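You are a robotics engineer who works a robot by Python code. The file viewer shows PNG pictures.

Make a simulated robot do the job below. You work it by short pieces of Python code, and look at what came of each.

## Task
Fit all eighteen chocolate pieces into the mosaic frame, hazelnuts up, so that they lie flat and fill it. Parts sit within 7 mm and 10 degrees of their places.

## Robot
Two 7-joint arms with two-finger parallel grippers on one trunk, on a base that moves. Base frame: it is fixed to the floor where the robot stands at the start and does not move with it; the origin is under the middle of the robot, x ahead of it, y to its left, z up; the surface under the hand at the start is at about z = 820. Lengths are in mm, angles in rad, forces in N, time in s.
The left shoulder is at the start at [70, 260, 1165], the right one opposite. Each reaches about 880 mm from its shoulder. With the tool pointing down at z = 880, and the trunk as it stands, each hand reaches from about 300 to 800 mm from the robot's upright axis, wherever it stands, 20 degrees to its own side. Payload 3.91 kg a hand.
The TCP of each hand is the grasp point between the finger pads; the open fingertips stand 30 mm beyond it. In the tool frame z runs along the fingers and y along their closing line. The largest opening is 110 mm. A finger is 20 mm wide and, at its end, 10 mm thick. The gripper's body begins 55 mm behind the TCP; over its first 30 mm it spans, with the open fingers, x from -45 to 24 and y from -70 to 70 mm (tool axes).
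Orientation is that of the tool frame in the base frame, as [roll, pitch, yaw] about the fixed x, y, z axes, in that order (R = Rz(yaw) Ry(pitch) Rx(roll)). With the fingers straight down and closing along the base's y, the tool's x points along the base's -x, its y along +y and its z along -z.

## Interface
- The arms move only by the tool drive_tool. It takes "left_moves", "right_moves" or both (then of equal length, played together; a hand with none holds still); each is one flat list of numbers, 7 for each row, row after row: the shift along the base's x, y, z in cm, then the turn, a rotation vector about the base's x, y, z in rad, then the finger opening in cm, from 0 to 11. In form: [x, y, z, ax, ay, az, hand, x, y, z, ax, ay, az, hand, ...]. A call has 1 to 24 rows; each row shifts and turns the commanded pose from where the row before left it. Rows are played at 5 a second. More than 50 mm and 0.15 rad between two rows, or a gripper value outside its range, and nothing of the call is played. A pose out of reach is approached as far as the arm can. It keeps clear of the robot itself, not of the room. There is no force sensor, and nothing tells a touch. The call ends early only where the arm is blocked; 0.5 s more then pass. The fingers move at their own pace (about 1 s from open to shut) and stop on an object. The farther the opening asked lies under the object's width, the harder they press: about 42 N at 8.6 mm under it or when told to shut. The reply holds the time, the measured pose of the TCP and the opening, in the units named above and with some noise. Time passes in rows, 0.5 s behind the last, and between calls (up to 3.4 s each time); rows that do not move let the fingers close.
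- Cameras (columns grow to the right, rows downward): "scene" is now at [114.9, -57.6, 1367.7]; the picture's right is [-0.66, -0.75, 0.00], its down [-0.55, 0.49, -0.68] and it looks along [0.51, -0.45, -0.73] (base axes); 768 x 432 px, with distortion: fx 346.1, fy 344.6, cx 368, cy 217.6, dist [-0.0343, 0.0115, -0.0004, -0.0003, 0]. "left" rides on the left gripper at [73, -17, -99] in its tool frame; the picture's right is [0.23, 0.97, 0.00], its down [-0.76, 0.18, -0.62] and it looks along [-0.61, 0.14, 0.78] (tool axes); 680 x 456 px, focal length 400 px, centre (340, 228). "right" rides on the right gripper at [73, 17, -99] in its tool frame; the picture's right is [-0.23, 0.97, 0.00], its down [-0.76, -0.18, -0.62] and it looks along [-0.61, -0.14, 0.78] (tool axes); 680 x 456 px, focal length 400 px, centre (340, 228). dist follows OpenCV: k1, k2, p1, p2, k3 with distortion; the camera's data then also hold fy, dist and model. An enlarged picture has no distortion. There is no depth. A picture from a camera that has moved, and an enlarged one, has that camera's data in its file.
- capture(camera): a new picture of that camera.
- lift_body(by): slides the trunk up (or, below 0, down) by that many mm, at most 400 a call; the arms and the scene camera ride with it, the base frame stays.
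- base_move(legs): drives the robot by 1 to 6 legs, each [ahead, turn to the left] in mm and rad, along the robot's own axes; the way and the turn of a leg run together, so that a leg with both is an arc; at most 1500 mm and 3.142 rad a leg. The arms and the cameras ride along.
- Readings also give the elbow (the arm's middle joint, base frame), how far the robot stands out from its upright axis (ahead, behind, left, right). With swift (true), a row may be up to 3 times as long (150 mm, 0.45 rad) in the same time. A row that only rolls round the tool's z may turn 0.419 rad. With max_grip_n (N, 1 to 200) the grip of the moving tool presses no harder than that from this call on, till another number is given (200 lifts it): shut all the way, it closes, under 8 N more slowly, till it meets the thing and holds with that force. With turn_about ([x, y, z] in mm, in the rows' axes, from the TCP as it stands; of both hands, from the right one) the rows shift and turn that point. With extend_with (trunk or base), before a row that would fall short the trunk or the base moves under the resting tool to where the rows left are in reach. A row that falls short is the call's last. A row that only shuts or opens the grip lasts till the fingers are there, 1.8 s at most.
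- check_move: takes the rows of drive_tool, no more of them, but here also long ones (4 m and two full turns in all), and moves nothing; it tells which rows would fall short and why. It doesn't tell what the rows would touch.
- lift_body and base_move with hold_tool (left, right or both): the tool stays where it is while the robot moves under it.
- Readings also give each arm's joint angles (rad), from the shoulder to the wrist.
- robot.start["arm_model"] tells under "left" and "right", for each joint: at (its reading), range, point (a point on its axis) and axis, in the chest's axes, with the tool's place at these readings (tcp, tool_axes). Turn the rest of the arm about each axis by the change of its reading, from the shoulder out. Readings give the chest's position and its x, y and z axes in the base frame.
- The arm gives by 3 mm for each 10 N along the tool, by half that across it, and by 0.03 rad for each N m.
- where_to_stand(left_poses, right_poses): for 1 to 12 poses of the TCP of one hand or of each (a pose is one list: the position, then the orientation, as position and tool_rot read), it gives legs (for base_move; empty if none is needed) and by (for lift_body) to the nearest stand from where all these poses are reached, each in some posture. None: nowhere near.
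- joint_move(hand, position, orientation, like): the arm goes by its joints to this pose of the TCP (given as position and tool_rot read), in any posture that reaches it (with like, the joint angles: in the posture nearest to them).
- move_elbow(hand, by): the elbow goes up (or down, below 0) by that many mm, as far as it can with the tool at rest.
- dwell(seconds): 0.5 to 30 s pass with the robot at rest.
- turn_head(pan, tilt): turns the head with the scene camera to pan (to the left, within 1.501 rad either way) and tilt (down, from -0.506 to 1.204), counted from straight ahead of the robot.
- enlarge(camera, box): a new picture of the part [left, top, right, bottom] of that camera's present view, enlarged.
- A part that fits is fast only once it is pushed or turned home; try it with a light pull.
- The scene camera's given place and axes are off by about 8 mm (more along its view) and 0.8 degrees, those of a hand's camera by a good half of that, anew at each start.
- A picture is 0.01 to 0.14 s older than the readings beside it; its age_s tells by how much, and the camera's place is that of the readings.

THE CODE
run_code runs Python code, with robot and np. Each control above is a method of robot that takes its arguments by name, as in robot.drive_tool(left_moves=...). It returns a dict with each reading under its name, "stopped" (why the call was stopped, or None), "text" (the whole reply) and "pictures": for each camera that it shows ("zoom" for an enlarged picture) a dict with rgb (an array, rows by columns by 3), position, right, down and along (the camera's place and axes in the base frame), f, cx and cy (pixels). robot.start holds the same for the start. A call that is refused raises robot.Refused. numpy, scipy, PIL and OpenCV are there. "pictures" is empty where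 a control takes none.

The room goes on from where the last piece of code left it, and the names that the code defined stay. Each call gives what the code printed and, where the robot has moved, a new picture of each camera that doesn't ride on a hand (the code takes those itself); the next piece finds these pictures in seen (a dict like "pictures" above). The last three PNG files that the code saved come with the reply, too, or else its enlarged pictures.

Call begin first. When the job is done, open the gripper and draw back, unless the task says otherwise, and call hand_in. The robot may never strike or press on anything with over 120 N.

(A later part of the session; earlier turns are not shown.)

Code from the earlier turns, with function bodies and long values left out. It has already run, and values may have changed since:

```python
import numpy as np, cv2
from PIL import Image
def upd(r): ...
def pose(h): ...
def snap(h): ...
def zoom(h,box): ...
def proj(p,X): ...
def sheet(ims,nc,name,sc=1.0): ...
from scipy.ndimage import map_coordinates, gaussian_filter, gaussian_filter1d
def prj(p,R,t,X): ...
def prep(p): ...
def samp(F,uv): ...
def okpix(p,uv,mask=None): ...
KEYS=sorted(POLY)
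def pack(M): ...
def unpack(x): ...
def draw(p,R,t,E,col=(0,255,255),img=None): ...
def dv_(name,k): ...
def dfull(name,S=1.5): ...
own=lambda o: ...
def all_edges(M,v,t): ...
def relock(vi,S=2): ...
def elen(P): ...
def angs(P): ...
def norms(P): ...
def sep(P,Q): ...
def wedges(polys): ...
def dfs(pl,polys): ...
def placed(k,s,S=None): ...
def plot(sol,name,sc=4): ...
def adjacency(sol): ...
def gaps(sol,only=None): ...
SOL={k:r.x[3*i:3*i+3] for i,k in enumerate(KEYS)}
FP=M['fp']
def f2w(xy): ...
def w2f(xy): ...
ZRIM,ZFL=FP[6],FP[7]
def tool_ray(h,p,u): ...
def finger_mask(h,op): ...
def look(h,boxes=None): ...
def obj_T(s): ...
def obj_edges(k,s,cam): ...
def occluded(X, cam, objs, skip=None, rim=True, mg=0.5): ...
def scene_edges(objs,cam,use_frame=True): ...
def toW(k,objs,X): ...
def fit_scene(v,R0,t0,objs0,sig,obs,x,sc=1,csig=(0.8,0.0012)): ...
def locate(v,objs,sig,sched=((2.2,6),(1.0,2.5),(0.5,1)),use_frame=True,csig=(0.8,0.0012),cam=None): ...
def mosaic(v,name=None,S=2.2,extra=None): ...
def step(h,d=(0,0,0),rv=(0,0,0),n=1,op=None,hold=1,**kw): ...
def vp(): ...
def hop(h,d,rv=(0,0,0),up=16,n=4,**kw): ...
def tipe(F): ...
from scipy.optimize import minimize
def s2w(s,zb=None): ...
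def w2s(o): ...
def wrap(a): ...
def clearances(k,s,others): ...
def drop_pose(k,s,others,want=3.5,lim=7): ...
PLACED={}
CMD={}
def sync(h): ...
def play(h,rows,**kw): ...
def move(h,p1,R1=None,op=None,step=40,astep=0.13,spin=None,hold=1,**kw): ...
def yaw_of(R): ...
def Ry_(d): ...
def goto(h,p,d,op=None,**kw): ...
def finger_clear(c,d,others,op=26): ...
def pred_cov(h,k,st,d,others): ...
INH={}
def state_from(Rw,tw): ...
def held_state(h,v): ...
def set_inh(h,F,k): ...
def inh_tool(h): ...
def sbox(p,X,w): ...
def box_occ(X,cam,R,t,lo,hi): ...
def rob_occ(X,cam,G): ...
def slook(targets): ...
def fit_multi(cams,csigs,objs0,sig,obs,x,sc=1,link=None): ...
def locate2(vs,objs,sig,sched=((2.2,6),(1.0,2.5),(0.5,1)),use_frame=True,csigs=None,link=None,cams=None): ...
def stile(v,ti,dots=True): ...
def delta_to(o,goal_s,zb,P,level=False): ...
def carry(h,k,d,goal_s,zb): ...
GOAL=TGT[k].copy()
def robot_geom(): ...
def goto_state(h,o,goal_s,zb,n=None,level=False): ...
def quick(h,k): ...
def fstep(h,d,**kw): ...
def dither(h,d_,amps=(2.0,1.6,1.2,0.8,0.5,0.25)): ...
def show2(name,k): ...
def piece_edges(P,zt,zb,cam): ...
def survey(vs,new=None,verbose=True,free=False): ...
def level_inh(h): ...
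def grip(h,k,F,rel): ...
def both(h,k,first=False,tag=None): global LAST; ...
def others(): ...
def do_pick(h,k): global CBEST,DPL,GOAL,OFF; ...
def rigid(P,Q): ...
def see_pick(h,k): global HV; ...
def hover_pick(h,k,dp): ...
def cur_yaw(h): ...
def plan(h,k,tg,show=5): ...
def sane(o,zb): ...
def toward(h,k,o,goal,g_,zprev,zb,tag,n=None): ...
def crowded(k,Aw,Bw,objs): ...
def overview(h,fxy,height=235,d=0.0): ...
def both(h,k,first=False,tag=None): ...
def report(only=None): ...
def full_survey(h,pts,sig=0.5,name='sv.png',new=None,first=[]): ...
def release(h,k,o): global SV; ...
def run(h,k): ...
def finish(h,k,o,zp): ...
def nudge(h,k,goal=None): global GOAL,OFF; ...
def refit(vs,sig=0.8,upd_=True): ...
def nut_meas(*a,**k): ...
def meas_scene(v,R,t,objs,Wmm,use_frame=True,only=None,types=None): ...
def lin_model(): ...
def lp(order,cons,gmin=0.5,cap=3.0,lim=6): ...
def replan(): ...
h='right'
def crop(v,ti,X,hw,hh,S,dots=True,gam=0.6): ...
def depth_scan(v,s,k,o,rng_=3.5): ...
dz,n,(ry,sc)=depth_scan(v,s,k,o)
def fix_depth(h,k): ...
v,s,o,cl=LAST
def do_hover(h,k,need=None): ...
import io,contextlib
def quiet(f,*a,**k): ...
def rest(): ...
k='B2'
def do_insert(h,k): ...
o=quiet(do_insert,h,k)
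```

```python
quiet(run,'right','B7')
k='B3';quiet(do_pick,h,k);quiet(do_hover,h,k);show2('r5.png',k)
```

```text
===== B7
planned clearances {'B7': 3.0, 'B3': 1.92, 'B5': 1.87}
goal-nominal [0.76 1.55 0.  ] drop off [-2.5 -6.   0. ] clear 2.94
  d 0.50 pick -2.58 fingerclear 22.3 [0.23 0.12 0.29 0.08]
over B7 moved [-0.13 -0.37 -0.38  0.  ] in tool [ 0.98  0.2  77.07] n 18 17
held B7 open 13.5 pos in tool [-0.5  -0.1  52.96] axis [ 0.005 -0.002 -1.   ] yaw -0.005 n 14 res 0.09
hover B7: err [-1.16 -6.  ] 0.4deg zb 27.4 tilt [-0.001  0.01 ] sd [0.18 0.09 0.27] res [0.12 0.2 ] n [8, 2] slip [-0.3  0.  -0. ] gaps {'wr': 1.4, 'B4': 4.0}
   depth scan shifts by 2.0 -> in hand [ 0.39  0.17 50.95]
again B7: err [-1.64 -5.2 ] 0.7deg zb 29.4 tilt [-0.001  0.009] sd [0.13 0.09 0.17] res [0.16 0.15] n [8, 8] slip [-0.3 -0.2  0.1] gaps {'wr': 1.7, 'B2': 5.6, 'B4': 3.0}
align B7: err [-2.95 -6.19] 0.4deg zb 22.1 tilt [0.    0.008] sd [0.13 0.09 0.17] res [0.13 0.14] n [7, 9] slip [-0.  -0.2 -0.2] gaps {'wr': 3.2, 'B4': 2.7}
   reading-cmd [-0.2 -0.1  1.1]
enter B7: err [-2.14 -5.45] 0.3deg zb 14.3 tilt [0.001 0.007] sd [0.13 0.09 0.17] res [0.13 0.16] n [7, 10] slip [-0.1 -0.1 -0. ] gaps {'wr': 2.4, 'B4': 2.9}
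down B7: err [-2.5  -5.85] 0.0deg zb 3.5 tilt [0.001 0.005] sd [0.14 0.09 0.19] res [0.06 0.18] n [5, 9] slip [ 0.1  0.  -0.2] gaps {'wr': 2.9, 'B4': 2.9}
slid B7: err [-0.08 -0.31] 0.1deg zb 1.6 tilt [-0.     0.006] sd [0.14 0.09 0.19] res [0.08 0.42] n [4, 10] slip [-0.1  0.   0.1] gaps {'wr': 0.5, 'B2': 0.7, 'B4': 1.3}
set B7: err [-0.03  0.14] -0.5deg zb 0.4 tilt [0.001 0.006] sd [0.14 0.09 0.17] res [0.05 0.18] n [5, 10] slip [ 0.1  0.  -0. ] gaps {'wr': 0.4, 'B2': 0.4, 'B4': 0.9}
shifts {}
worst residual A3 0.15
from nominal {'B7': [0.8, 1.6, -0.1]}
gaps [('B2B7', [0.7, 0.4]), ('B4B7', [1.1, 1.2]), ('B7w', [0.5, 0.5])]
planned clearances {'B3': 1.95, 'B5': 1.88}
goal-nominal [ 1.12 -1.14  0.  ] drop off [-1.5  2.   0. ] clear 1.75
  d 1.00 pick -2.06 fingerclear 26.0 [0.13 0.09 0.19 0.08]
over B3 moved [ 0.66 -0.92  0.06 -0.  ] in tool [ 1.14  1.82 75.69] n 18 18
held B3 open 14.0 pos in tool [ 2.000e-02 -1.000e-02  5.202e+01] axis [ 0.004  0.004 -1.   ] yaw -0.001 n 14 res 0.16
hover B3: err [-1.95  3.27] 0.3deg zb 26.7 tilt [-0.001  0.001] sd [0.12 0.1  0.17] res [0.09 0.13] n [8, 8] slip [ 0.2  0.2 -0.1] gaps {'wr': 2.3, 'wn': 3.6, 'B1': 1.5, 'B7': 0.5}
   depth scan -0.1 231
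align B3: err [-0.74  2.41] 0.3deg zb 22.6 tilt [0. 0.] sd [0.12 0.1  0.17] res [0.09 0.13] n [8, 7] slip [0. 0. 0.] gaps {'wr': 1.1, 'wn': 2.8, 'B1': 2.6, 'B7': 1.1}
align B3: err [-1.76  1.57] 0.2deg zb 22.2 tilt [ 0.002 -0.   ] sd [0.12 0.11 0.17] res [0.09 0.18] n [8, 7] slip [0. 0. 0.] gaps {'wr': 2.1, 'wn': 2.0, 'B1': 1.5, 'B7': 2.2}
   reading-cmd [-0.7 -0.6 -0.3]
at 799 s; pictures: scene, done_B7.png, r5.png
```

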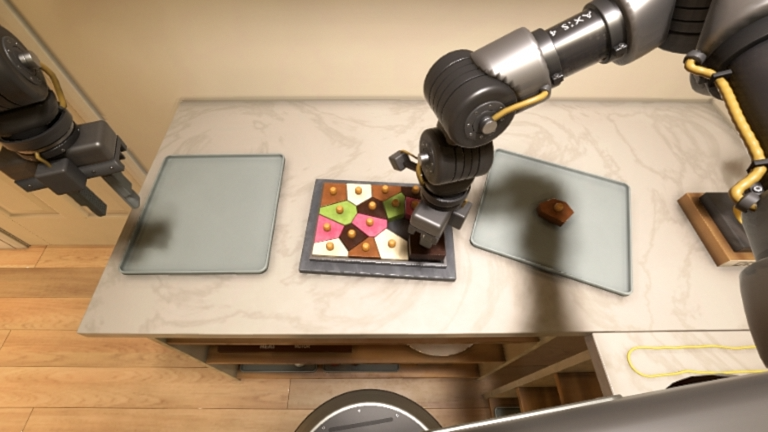

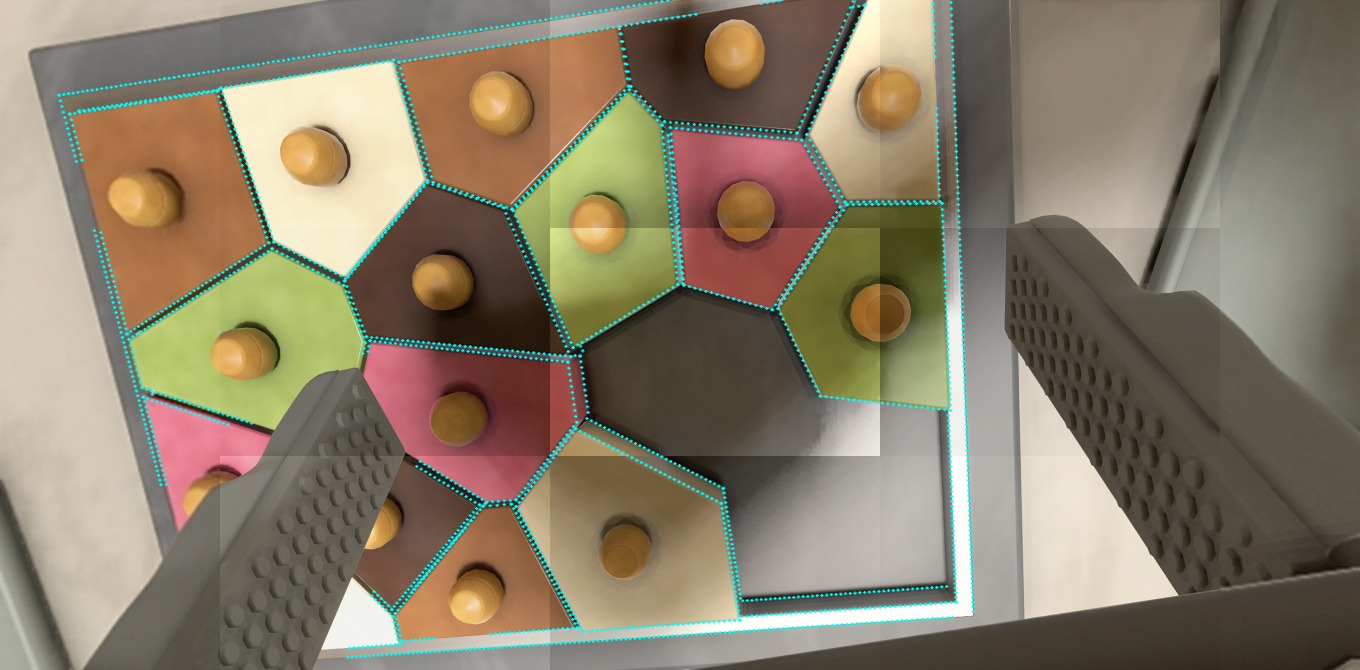

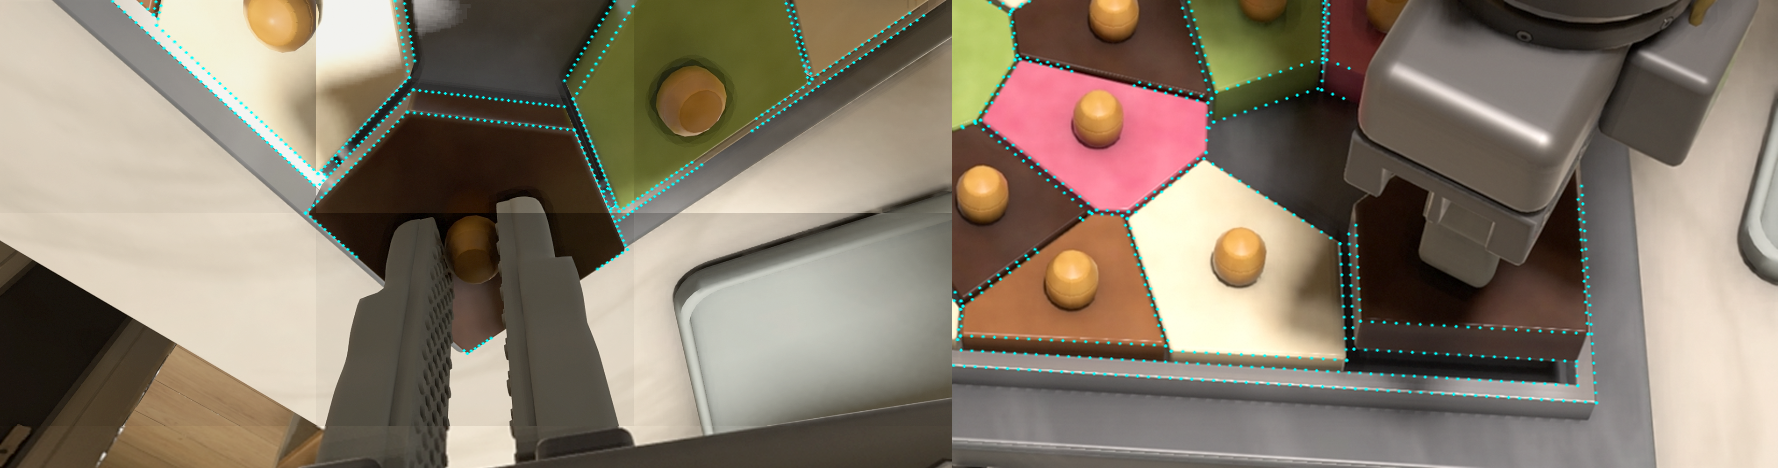

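```python
def best_centre(k,s):
    oth=others();r=minimize(lambda x:-min(clearances(k,s+x*[1,1,1/30],oth).values())+0.01*x@x,np.zeros(3),method='Nelder-Mead',options=dict(xatol=0.02,fatol=0.005,initial_simplex=np.vstack([np.zeros(3),0.6*np.eye(3)])))
    return s+r.x*[1,1,1/30],-r.fun
def careful(h,k,levels,zp=22):
    o,cl=LAST[2:];C,c=best_centre(k,GOAL+OFF);print('centre',(C-GOAL).round(3),round(c,2))
    for z,need in levels:
        o=toward(h,k,o,C,0.5,zp,z,'z%.0f'%z,n=2);zp=z
        for i in range(5):
            if min(LAST[3].values())>need: break
            o=toward(h,k,o,C,0.6,zp,z,'centre',n=1)
        else: raise RuntimeError('not centred')
    return o
o=quiet(careful,h,k,[(19.8,1.1),(15,1.0),(9,0.0)]);show2('r6.png',k)
```

```text
centre [-1.384  2.312 -0.   ] 1.87
z20 B3: err [-1.99  2.21] -0.2deg zb 19.2 tilt [ 0.001 -0.   ] sd [0.12 0.1  0.16] res [0.09 0.14] n [8, 7] slip [-0.   0.   0.1] gaps {'wr': 2.4, 'wn': 2.6, 'B1': 1.1, 'B7': 2.1}
z15 B3: err [-2.23  1.89] -0.3deg zb 15.1 tilt [0.002 0.001] sd [0.12 0.1  0.16] res [0.1  0.15] n [8, 7] slip [-0. -0.  0.] gaps {'wr': 2.6, 'wn': 2.2, 'B1': 0.8, 'B7': 2.5}
centre B3: err [-1.12  2.13] 0.3deg zb 14.6 tilt [0.002 0.   ] sd [0.12 0.1  0.16] res [0.09 0.14] n [8, 7] slip [0. 0. 0.] gaps {'wr': 1.5, 'wn': 2.5, 'B1': 2.2, 'B7': 1.6}
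z9 B3: err [-0.88  2.25] 0.3deg zb 7.8 tilt [0.002 0.002] sd [0.12 0.09 0.16] res [0.09 0.16] n [8, 7] slip [-0. -0.  0.] gaps {'wr': 1.2, 'wn': 2.6, 'B1': 2.5, 'B7': 1.6}
at 802 s; pictures: scene, r6.png
```

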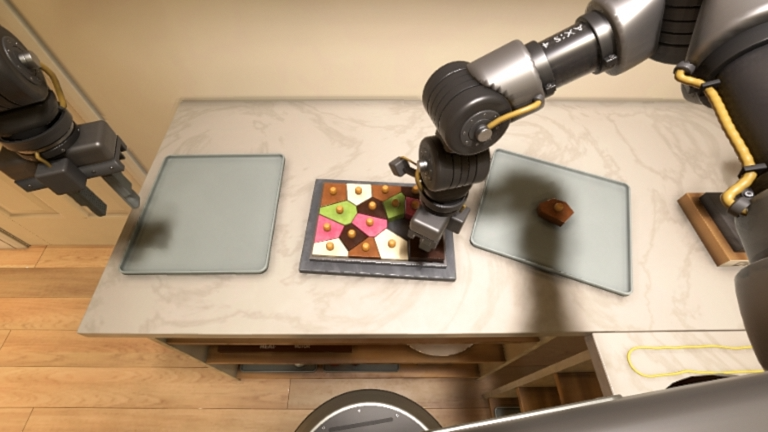

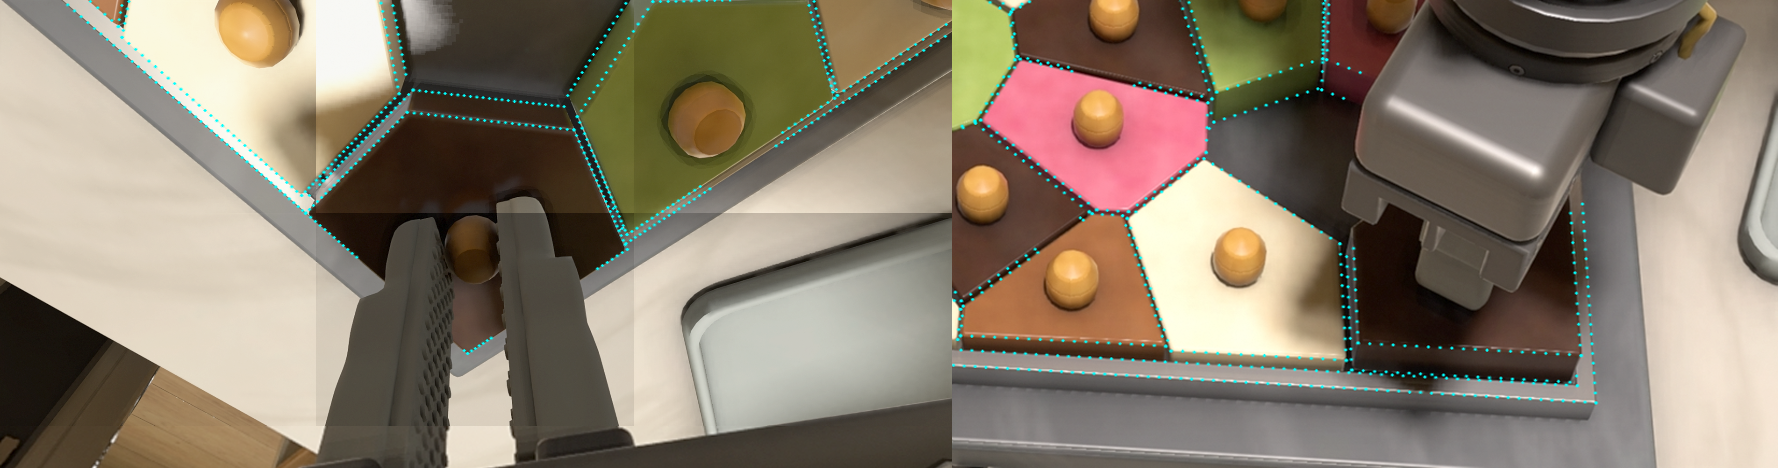

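```python
def rest():
    o=LAST[2];o=toward(h,k,o,GOAL+[-0.4,0.5,0],0.9,9,2.2,'slid',n=3);o=finish(h,k,o,2.2);release(h,k,o)
quiet(rest)
k='B5';C,c=best_centre(k,SOL[k]);print('hole',(C-SOL[k]).round(3),c,clearances(k,C,others()))
```

```text
slid B3: err [-0.38  1.27] -0.2deg zb 3.1 tilt [ 0.003 -0.001] sd [0.12 0.09 0.17] res [0.1  0.14] n [8, 6] slip [0. 0. 0.] gaps {'wr': 0.8, 'wn': 1.6, 'B1': 2.7, 'B7': 2.7}
trim B3: err [-0.36  0.45] -0.2deg zb 2.6 tilt [0.002 0.001] sd [0.12 0.09 0.17] res [0.09 0.14] n [8, 6] slip [0. 0. 0.] gaps {'wr': 0.8, 'wn': 0.8, 'B1': 2.7, 'B7': 3.5}
set B3: err [-0.36  0.46] -0.3deg zb 0.6 tilt [ 0.002 -0.001] sd [0.12 0.09 0.17] res [0.09 0.16] n [8, 6] slip [ 0. -0. -0.] gaps {'wr': 0.7, 'wn': 0.8, 'B1': 2.7, 'B7': 3.5}
set B3: err [-0.59  0.22] 0.0deg zb 0.5 tilt [ 0.002 -0.003] sd [0.12 0.09 0.17] res [0.08 0.17] n [8, 6] slip [-0. -0. -0.] gaps {'wr': 1.0, 'wn': 0.7, 'B1': 2.6, 'B7': 3.7}
set B3: err [-0.45  0.27] -0.1deg zb 0.5 tilt [0.002 0.003] sd [0.12 0.08 0.17] res [0.09 0.17] n [8, 6] slip [-0.  0. -0.] gaps {'wr': 0.9, 'wn': 0.7, 'B1': 2.7, 'B7': 3.5}
shifts {'A3': [-0.2, -0.4], 'B6': [-0.1, -0.5], 'B2': [0.1, -0.4]}
worst residual B6 0.34
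from nominal {'B3': [0.9, -0.8, -0.0]}
gaps [('B1B3', [3.4, 2.9]), ('B3B7', [3.3, 3.8]), ('B3w', [0.6, 0.7]), ('B3w', [0.9, 0.8])]
hole [ 0.882 -0.677  0.011] 1.6240732903930397 {'wl': np.float64(136.5430204968788), 'wr': np.float64(37.19446440477586), 'wn': np.float64(39.204548307341796), 'wf': np.float64(71.29706815308586), 'A6': np.float64(31.849235192787734), 'A2': np.float64(2.001254647680293), 'A7': np.float64(1.6435807405660965), 'A3': np.float64(44.51208371609587), 'A5': np.float64(3.2100956422332896), 'B1': np.float64(1.639869963349808), 'B6': np.float64(43.840110566046974), 'B2': np.float64(33.73796605290386), 'B4': np.float64(1.8502911748997661), 'B7': np.float64(1.7137183484426686), 'B3': np.float64(1.6375259555123876)}
at 819 s; pictures: scene, done_B3.png
```

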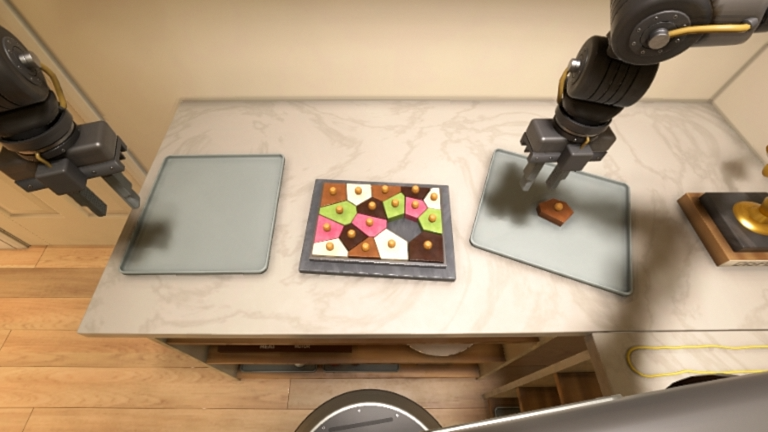

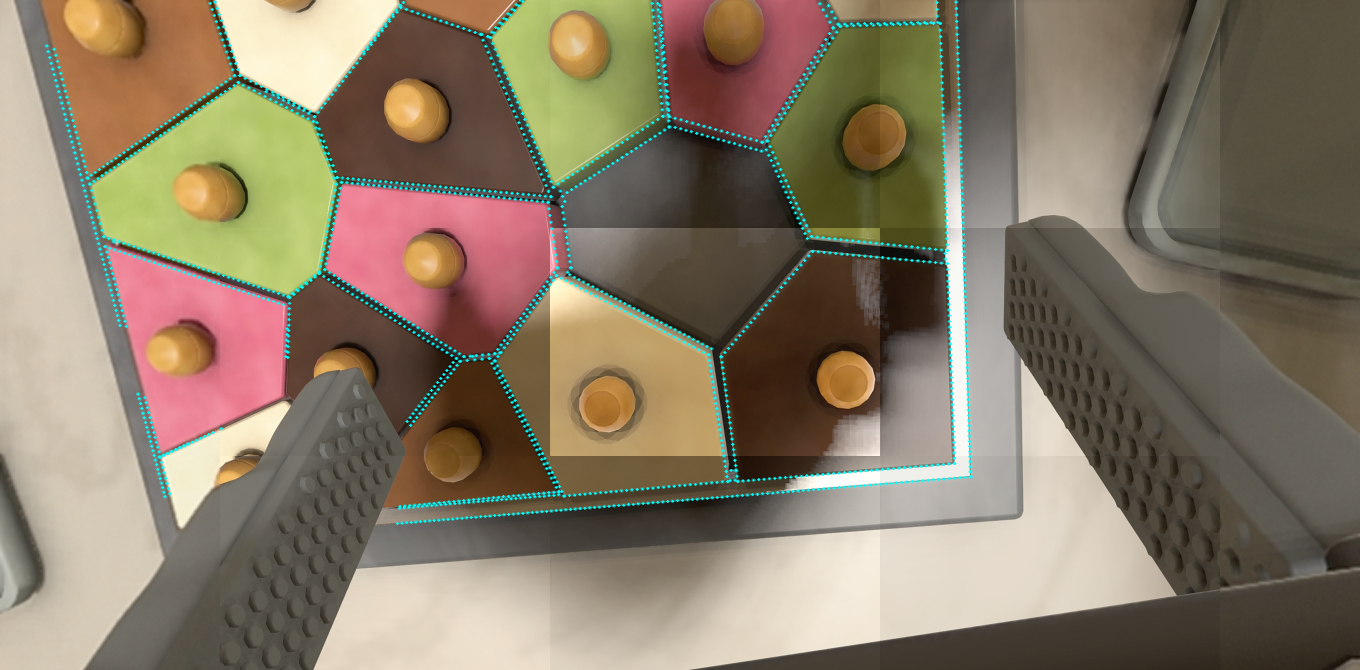

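```python
cands=[best_centre('B5',SOL['B5']+[dx,dy,0]) for dx,dy in((0,0),(-0.7,1.5),(1,-0.7),(0,0.8))]
for C,c in cands: print((C-SOL['B5']).round(3),round(c,2))
C,c=max(cands,key=lambda x:x[1]);h='right';k='B5'
GOAL=C;OFF=np.zeros(3);CBEST=c;print({a:round(float(b),2) for a,b in clearances(k,C,others()).items() if b<5})
DPL,dp=plan(h,k,GOAL,show=4)
v,F,rel=hover_pick(h,k,dp);grip(h,k,F,rel)
quiet(do_hover,h,k,1.1);show2('r7.png',k)
```

```text
[ 0.882 -0.677  0.011] 1.62
[ 1.24  -0.521 -0.003] 1.43
[ 0.883 -0.711  0.01 ] 1.64
[ 1.264 -0.574 -0.002] 1.48
{'A2': 2.02, 'A7': 1.64, 'A5': 3.26, 'B1': 1.65, 'B4': 1.9, 'B7': 1.75, 'B3': 1.64}
  d 0.25 pick 0.27 fingerclear 16.5 [0.1  0.11 0.17 0.09]
  d -1.25 pick -1.23 fingerclear 18.8 [0.11 0.17 0.22 0.13]
  d -2.25 pick -2.23 fingerclear 15.9 [0.15 0.12 0.22 0.13]
  d -1.50 pick -1.48 fingerclear 15.7 [0.12 0.18 0.27 0.11]
over B5 moved [ 0.72  0.16 -0.03 -0.  ] in tool [-1.49 -0.13 76.06] n 19 16
held B5 open 13.3 pos in tool [ 0.52 -0.   53.73] axis [ 0.009 -0.001 -1.   ] yaw 0.007 n 16 res 0.12
hover B5: err [ 0.49 -0.76] -1.3deg zb 28.7 tilt [ 0.    -0.002] sd [0.08 0.07 0.09] res [0.19 0.14] n [10, 22] slip [ 0.4  0.1 -1.4] gaps {'A2': 2.7, 'A7': 2.0, 'A5': 3.8, 'B1': 1.1, 'B4': 2.4, 'B7': 1.7, 'B3': 0.6}
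   depth scan 0.0 175
align B5: err [-0.34  0.76] -0.4deg zb 21.2 tilt [ 0.002 -0.002] sd [0.08 0.07 0.09] res [0.13 0.14] n [9, 22] slip [ 0.   0.1 -0.3] gaps {'A2': 1.8, 'A7': 0.8, 'A5': 2.4, 'B1': 2.2, 'B4': 1.4, 'B7': 2.0, 'B3': 2.6}
align B5: err [-0.47  0.24] -0.5deg zb 22.4 tilt [ 0.002 -0.003] sd [0.08 0.07 0.09] res [0.14 0.15] n [9, 22] slip [ 0.   0.  -0.2] gaps {'A2': 1.7, 'A7': 1.0, 'A5': 2.8, 'B1': 1.7, 'B4': 2.0, 'B7': 2.3, 'B3': 2.3}
align B5: err [-0.55  0.36] 0.0deg zb 22.0 tilt [ 0.001 -0.001] sd [0.08 0.07 0.09] res [0.14 0.16] n [9, 22] slip [ 0.   0.  -0.1] gaps {'A2': 1.5, 'A7': 1.1, 'A5': 2.7, 'B1': 1.7, 'B4': 1.8, 'B7': 2.2, 'B3': 2.3}
align B5: err [0.39 0.54] 0.3deg zb 21.6 tilt [-0. -0.] sd [0.09 0.07 0.1 ] res [0.12 0.23] n [9, 18] slip [-0.1  0.   0.1] gaps {'A2': 2.4, 'A7': 1.4, 'A5': 2.9, 'B1': 2.2, 'B4': 1.2, 'B7': 1.2, 'B3': 1.7}
   reading-cmd [ 0.7  0.7 -0.4]
at 841 s; pictures: scene, r7.png
```

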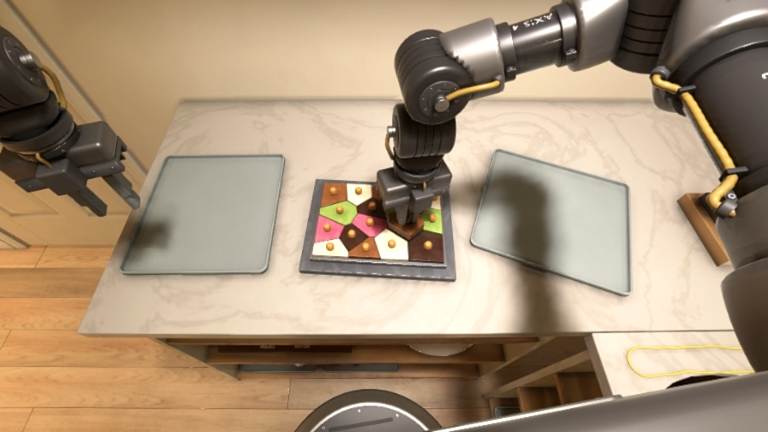

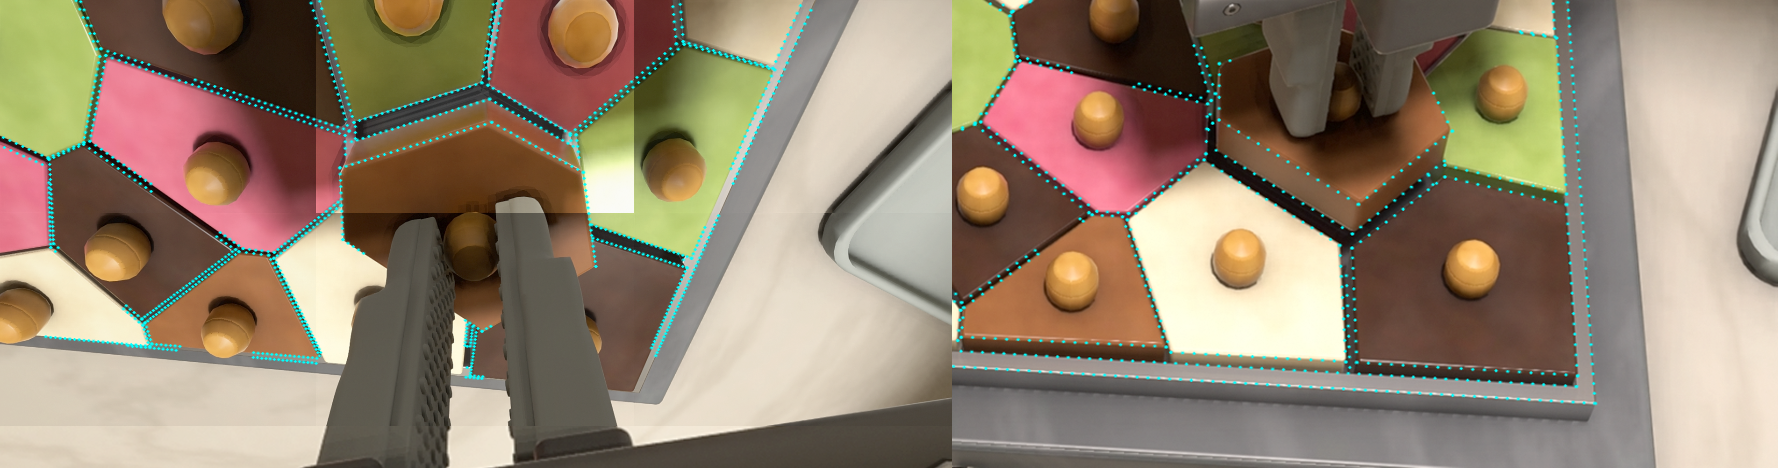

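```python
GOAL=GOAL+[-0.2,0.15,-0.004]
def careful(h,k,C,levels,zp=22):
    o,cl=LAST[2:]
    for z,need in levels:
        o=toward(h,k,o,C,0.5,zp,z,'z%.0f'%z,n=2);zp=z
        for i in range(6):
            if min(b for a,b in LAST[3].items() if a!='A7')>need: break
            o=toward(h,k,o,C,0.6,zp,z,'centre',n=1)
        else: raise RuntimeError('not centred')
    return o
o=quiet(careful,h,k,GOAL,[(19.8,1.0),(15.5,0.2),(9,0.0),(3,0)]);show2('r8.png',k)
```

```text
z20 B5: err [ 0.49 -0.51] 0.2deg zb 20.2 tilt [0.002 0.   ] sd [0.08 0.07 0.08] res [0.15 0.13] n [10, 22] slip [ 0.  -0.  -0.1] gaps {'A2': 2.3, 'A7': 2.1, 'A5': 3.7, 'B1': 1.5, 'B4': 2.1, 'B7': 1.7, 'B3': 1.2}
z16 B5: err [ 0.16 -0.17] 0.5deg zb 16.0 tilt [-0. -0.] sd [0.08 0.07 0.09] res [0.14 0.14] n [9, 18] slip [ 0.1 -0.2  0. ] gaps {'A2': 2.0, 'A7': 1.8, 'A5': 3.3, 'B1': 1.5, 'B4': 1.9, 'B7': 1.8, 'B3': 1.6}
z9 B5: err [-0.19  0.21] 0.4deg zb 8.6 tilt [ 0.    -0.002] sd [0.09 0.07 0.09] res [0.15 0.13] n [8, 16] slip [ 0.2 -0.1 -0.1] gaps {'A2': 1.7, 'A7': 1.2, 'A5': 2.8, 'B1': 1.7, 'B4': 1.7, 'B7': 2.0, 'B3': 2.2}
z3 B5: err [ 0.56 -0.08] 0.4deg zb 2.4 tilt [-0.003  0.002] sd [0.12 0.07 0.13] res [0.16 0.12] n [7, 8] slip [-0.2  0.1  0.4] gaps {'A2': 2.4, 'A7': 1.9, 'A5': 3.4, 'B1': 1.8, 'B4': 1.7, 'B7': 1.4, 'B3': 1.4}
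at 845 s; pictures: scene, r8.png
```

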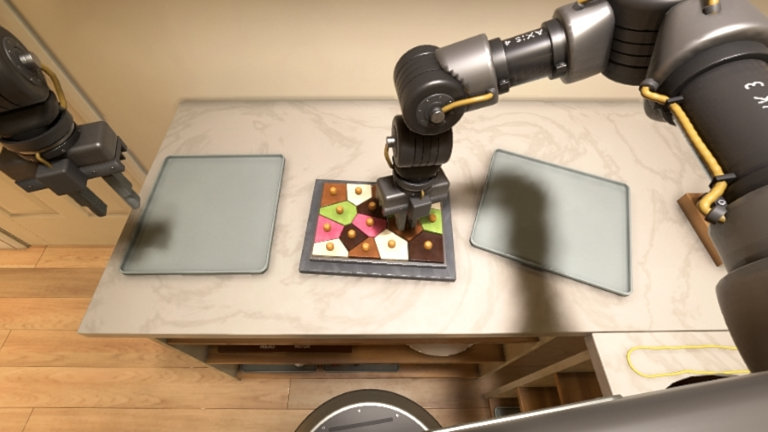

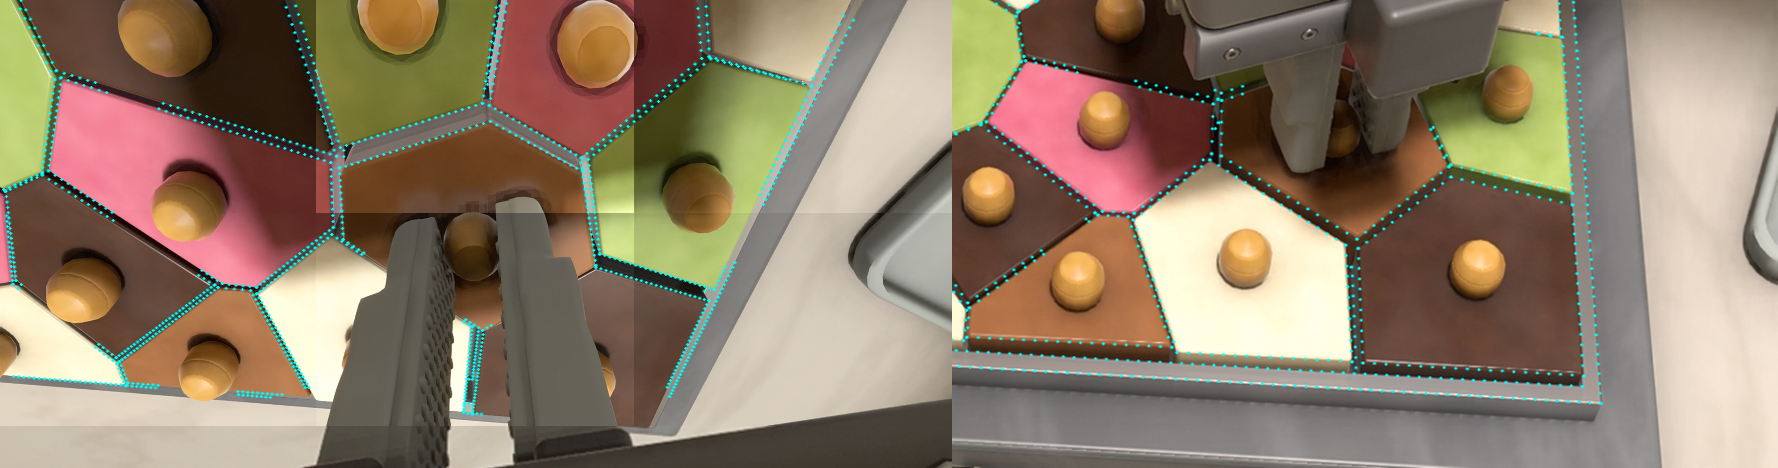

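```python
GOAL=SOL['B5']+[0.3,0.0,0]
o=quiet(finish,h,k,o,3);quiet(release,h,k,o)
vs=full_survey('right',[(-55,30),(60,30),(0,-20)],name='final_top.png')
F=locate2(vs,dict(PLACED),{l:np.array([1.5,1.5,3,0.03,0.05,0.05]) for l in PLACED},sched=((1.8,5),(1.0,2.5),(0.65,1.5),(0.5,1)))
for l in KEYS:
    o=F['objs'][l];e=w2s(o)-SOL[l]
    print(l,'off %.1f mm  %.1f deg  height %.1f  tilt %.1f deg  (sd z %.2f)'%(np.linalg.norm(e[:2]),np.degrees(wrap(e[2])),o[2]-ZFL,np.degrees(np.linalg.norm(o[4:])),F['sd'][l][2]))
print('camera corrections',[v['fit']['dt'].round(1).tolist() for v in vs])
z=zoom('scene',sbox(vs[-1],np.r_[FP[:2],850],190));Image.fromarray(cv2.resize(z['rgb'],None,fx=1.8,fy=1.8,interpolation=cv2.INTER_CUBIC)).save('final_scene.png')
```

```text
trim B5: err [-0.36  0.18] -0.1deg zb 1.9 tilt [-0.003  0.005] sd [0.11 0.07 0.12] res [0.12 0.17] n [8, 12] slip [-0.2  0.1  0. ] gaps {'A2': 1.3, 'A7': 0.2, 'A5': 2.0, 'B1': 1.9, 'B4': 1.6, 'B7': 2.5, 'B3': 3.0}
set B5: err [ 0.77 -0.58] -0.1deg zb 0.2 tilt [-0.003  0.006] sd [0.11 0.07 0.12] res [0.12 0.2 ] n [8, 9] slip [-0.1  0.  -0. ] gaps {'A2': 2.4, 'A7': 1.3, 'A5': 3.1, 'B1': 1.9, 'B4': 1.9, 'B7': 1.7, 'B3': 1.7}
set B5: err [ 0.53 -0.53] -0.1deg zb 0.1 tilt [-0.002  0.005] sd [0.11 0.07 0.12] res [0.12 0.16] n [8, 12] slip [-0.1 -0.   0. ] gaps {'A2': 2.1, 'A7': 1.2, 'A5': 3.0, 'B1': 1.8, 'B4': 1.9, 'B7': 1.9, 'B3': 1.9}
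set B5: err [-0.71  0.  ] 0.2deg zb -0.5 tilt [-0.007  0.006] sd [0.12 0.07 0.13] res [0.08 0.09] n [8, 4] slip [-0.1 -0.   0.1] gaps {'A2': 0.8, 'A7': 0.3, 'A5': 2.1, 'B1': 1.7, 'B4': 1.8, 'B7': 2.9, 'B3': 3.2}
set B5: err [0.25 0.31] -0.1deg zb 0.1 tilt [-0.003  0.004] sd [0.11 0.07 0.11] res [0.09 0.21] n [8, 13] slip [ 0.1 -0.  -0.1] gaps {'A2': 1.9, 'A7': 0.8, 'A5': 2.1, 'B1': 2.3, 'B4': 1.2, 'B7': 1.9, 'B3': 2.7}
shifts {'A4': [-0.0, -0.3], 'A1': [0.1, -0.3], 'A7': [-0.1, -0.4], 'A3': [0.3, -0.1], 'B5': [-0.6, 0.1]}
worst residual B6 0.25
from nominal {'B5': [-0.0, 0.5, 0.2]}
gaps [('A2B5', [1.5, 1.3]), ('A5B5', [1.8, 1.8]), ('B1B5', [2.4, 2.4]), ('B3B5', [3.3, 3.2]), ('B4B5', [1.0, 1.0]), ('B5B7', [2.1, 2.1])]
shifts {'B9': [-0.3, 0.4], 'B8': [-0.4, 1.1], 'A4': [-0.4, 0.6], 'A8': [-0.2, 0.5], 'A9': [-0.4, 0.5], 'A1': [-0.3, 0.4], 'A6': [-0.2, 0.3], 'A2': [-0.2, 0.3], 'A7': [-0.2, 0.5], 'A3': [-0.2, 0.6], 'A5': [-0.1, 0.3], 'B1': [-0.2, 0.3], 'B6': [-0.1, 0.7], 'B2': [-0.1, 0.4], 'B4': [-0.1, 0.3]}
worst residual B6 0.15
from nominal {'B9': [-0.5, -0.3, -0.1], 'B8': [-0.5, -1.1, -0.1], 'A4': [-0.5, -0.1, 0.2], 'A8': [-0.3, -0.4, 0.1], 'A9': [-0.6, 0.5, 0.2], 'A1': [-0.8, 0.6, 0.5], 'A6': [-1.1, 0.8, 0.6], 'A2': [-0.2, 0.7, -0.2], 'A7': [-1.3, 1.1, 0.4], 'A3': [-0.4, 0.1, 0.4], 'A5': [-0.7, 0.8, 0.3], 'B1': [-1.3, 0.0, 0.3], 'B6': [-1.3, 0.6, 0.1], 'B2': [0.3, 0.7, -0.6], 'B4': [-0.2, 0.4, -0.1], 'B7': [0.5, 1.5, -0.2], 'B3': [0.6, -0.8, 0.2], 'B5': [-0.0, 0.7, 0.0]}
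gaps [('A1A2', [1.5, 2.0]), ('A1A8', [0.4, 0.5]), ('A1B8', [1.1, 0.4]), ('A1B9', [1.5, 1.8]), ('A1A6', [1.3, 1.1]), ('A2A6', [1.1, 1.1]), ('A2B1', [0.8, 1.1]), ('A2B5', [1.7, 1.5]), ('A2A7', [1.6, 1.0]), ('A2A8', [1.2, 1.2]), ('A3A9', [1.4, 1.5]), ('A3A7', [0.5, 0.6]), ('A3A5', [0.7, 0.5]), ('A3B6', [0.5, 0.2]), ('A4A8', [1.7, 1.9]), ('A4A9', [1.4, 1.4]), ('A5B4', [2.1, 1.6]), ('A5B6', [1.1, 0.9]), ('A5A7', [2.0, 1.7]), ('A5B5', [1.7, 1.9]), ('A6B1', [0.9, 1.0]), ('A6B9', [0.7, 0.9]), ('A7A9', [0.3, 0.4]), ('A7A8', [0.6, 0.8]), ('A8A9', [1.9, 1.9]), ('A8B8', [2.0, 1.9]), ('B1B3', [3.5, 3.1]), ('B1B5', [2.6, 2.4]), ('B2B6', [2.5, 3.0]), ('B2B4', [1.6, 1.8]), ('B2B7', [0.7, 0.4]), ('B3B7', [3.4, 3.9]), ('B3B5', [3.4, 3.2]), ('B4B5', [1.0, 1.0]), ('B4B7', [1.1, 1.3]), ('B4B6', [1.4, 1.3]), ('B5B7', [2.0, 2.1]), ('B8B9', [0.4, 0.5]), ('A3w', [0.9, 1.3]), ('A4w', [1.5, 1.6]), ('A4w', [0.8, 1.0]), ('A6w', [1.9, 2.5]), ('A8w', [1.2, 1.3]), ('A9w', [0.7, 0.9]), ('B1w', [1.1, 1.4]), ('B2w', [0.7, 0.7]), ('B2w', [1.3, 0.7]), ('B3w', [0.9, 1.1]), ('B3w', [0.7, 0.9]), ('B6w', [0.8, 0.9]), ('B7w', [0.8, 0.7]), ('B8w', [0.9, 0.8]), ('B9w', [0.7, 0.7]), ('B9w', [0.9, 0.8])]
A1 off 1.3 mm  0.3 deg  height 1.2  tilt 0.9 deg  (sd z 0.11)
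A2 off 0.7 mm  -0.2 deg  height 1.4  tilt 0.2 deg  (sd z 0.10)
A3 off 0.7 mm  0.4 deg  height 1.6  tilt 1.3 deg  (sd z 0.13)
A4 off 0.3 mm  0.1 deg  height 1.5  tilt 0.7 deg  (sd z 0.18)
A5 off 0.9 mm  0.2 deg  height 1.5  tilt 0.3 deg  (sd z 0.12)
A6 off 1.8 mm  0.2 deg  height 1.3  tilt 1.2 deg  (sd z 0.11)
A7 off 2.1 mm  0.3 deg  height 2.0  tilt 1.4 deg  (sd z 0.11)
A8 off 0.4 mm  0.1 deg  height 0.9  tilt 1.2 deg  (sd z 0.11)
A9 off 0.5 mm  0.3 deg  height 1.3  tilt 0.3 deg  (sd z 0.12)
B1 off 1.3 mm  0.3 deg  height 1.0  tilt 0.3 deg  (sd z 0.11)
B2 off 1.6 mm  -0.2 deg  height -0.6  tilt 2.2 deg  (sd z 0.20)
B3 off 0.7 mm  0.1 deg  height 1.5  tilt 0.4 deg  (sd z 0.14)
B4 off 0.5 mm  -0.1 deg  height 1.3  tilt 0.3 deg  (sd z 0.15)
B5 off 1.0 mm  0.1 deg  height 1.0  tilt 0.8 deg  (sd z 0.12)
B6 off 1.3 mm  -0.1 deg  height 1.6  tilt 1.3 deg  (sd z 0.21)
B7 off 1.2 mm  -0.2 deg  height 1.4  tilt 1.0 deg  (sd z 0.15)
B8 off 1.3 mm  -0.1 deg  height 0.7  tilt 0.3 deg  (sd z 0.15)
B9 off 0.2 mm  -0.1 deg  height 1.0  tilt 0.4 deg  (sd z 0.12)
camera corrections [[0.8, -1.1, 0.4], [-0.2, -0.1, 0.1], [0.0, -0.4, 0.9], [2.1, -0.9, -0.9]]
at 882 s; pictures: scene, done_B5.png, final_top.png, final_scene.png
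```

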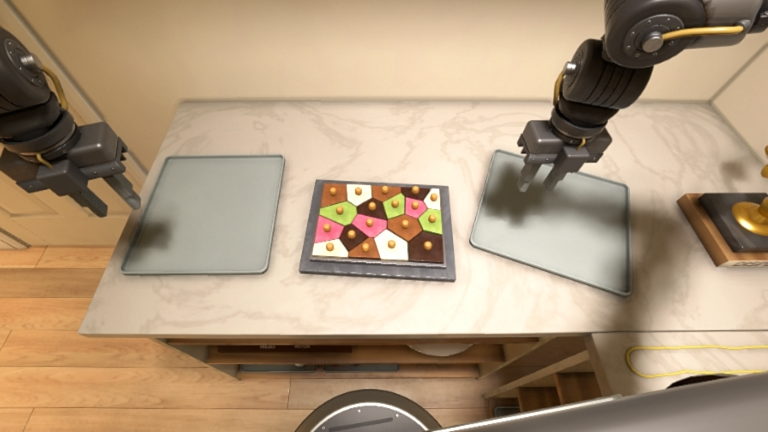

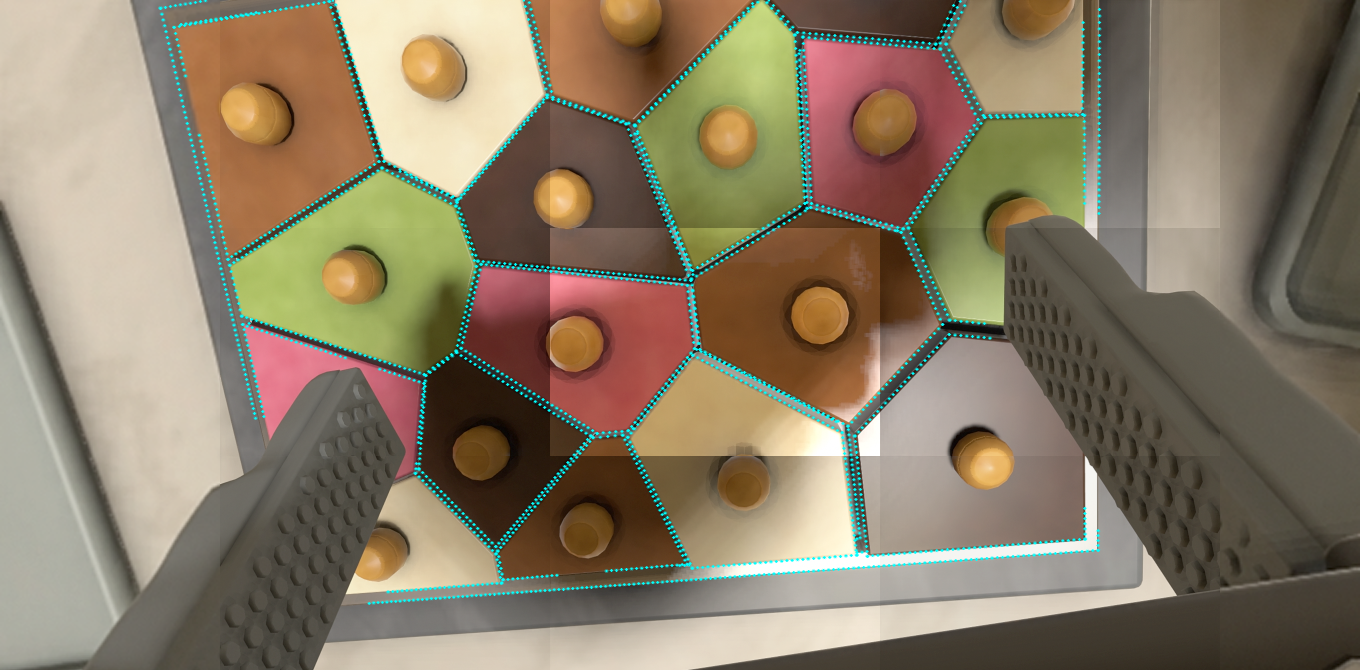

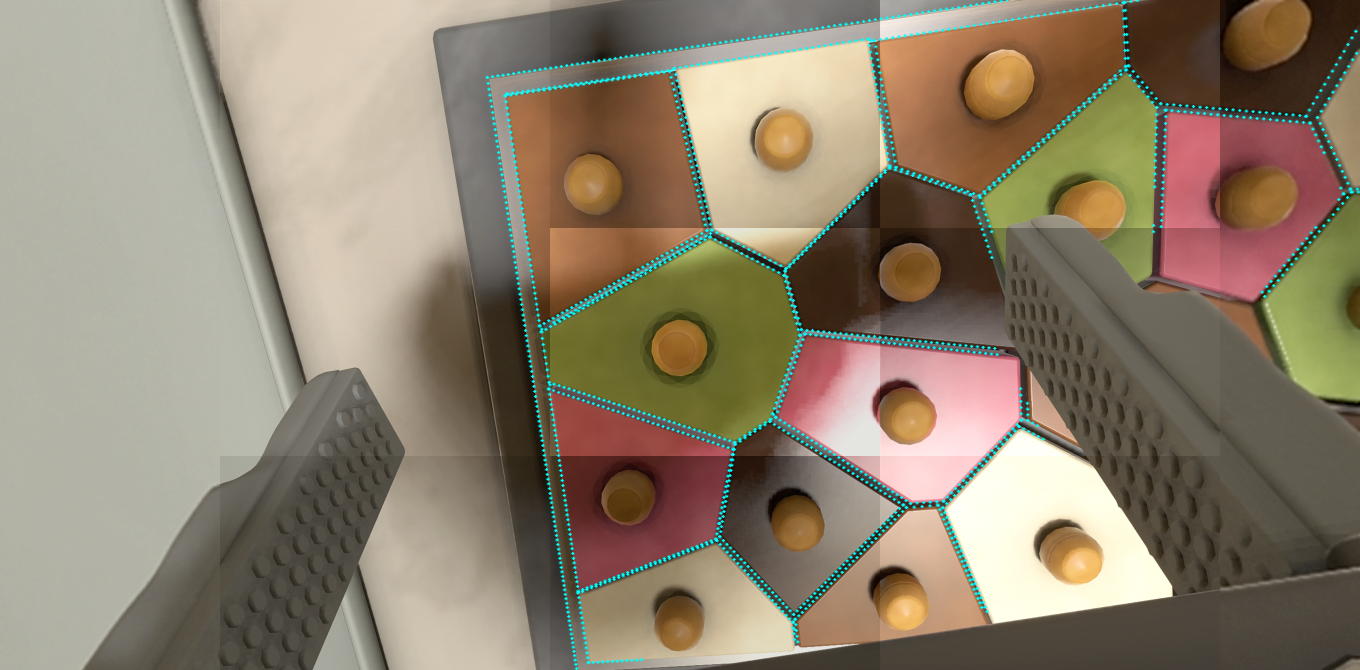

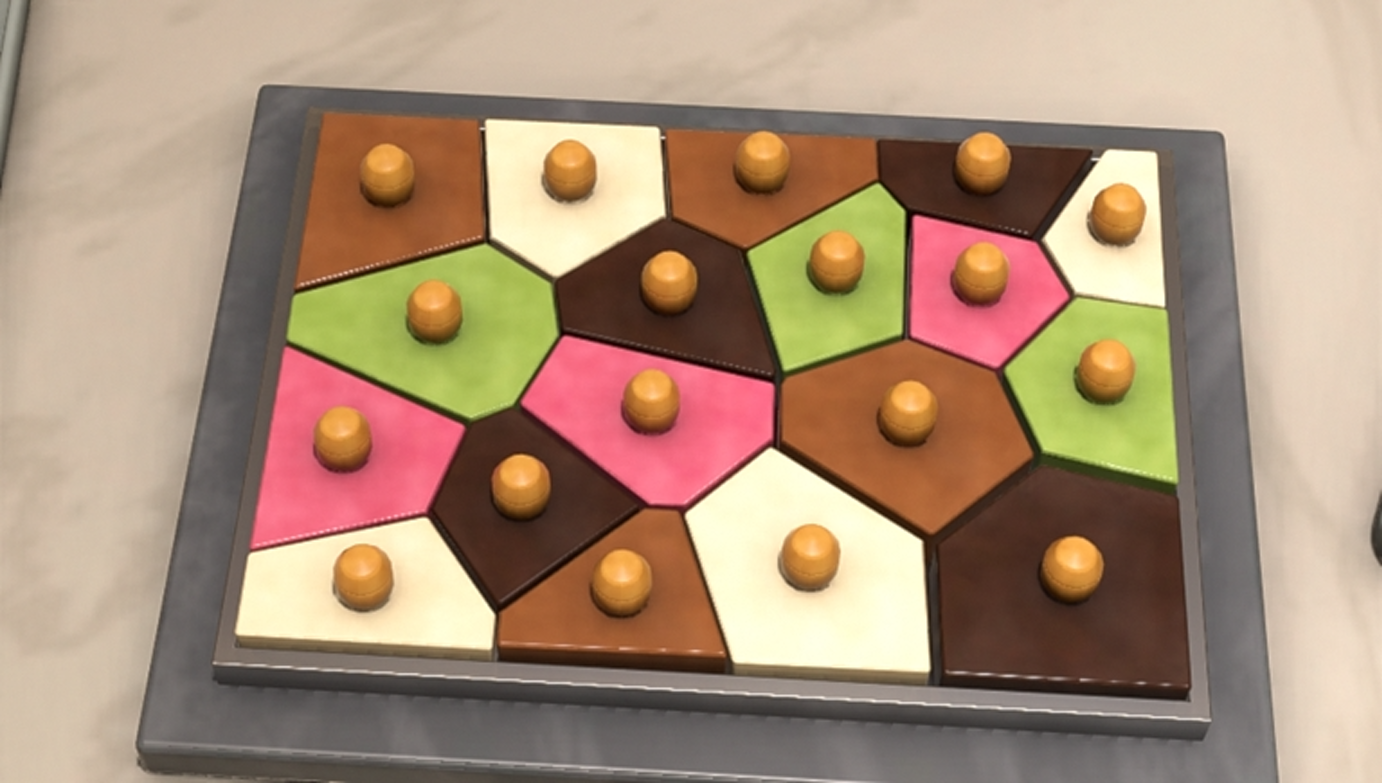

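```python
ims=[]
for fxy,d in(((10,135),0.0),((190,0),-1.6)):
    goto('right',np.r_[f2w(fxy),990],d,op=11);move('right',np.r_[f2w(fxy),945],hold=3,step=20)
    v=snap('right');u=proj(v,np.r_[FP[:2],854]);print(u)
    ims.append(cv2.resize(zoom('right',[150,70,550,338])['rgb'],None,fx=1.4,fy=1.4,interpolation=cv2.INTER_CUBIC))
    move('right',np.r_[f2w(fxy),990],hold=0)
sheet(ims,2,'flat.png')
```

```text
[349.66781515 294.33315103]
[379.25582841 339.67416994]
at 893 s; pictures: scene, flat.png
```

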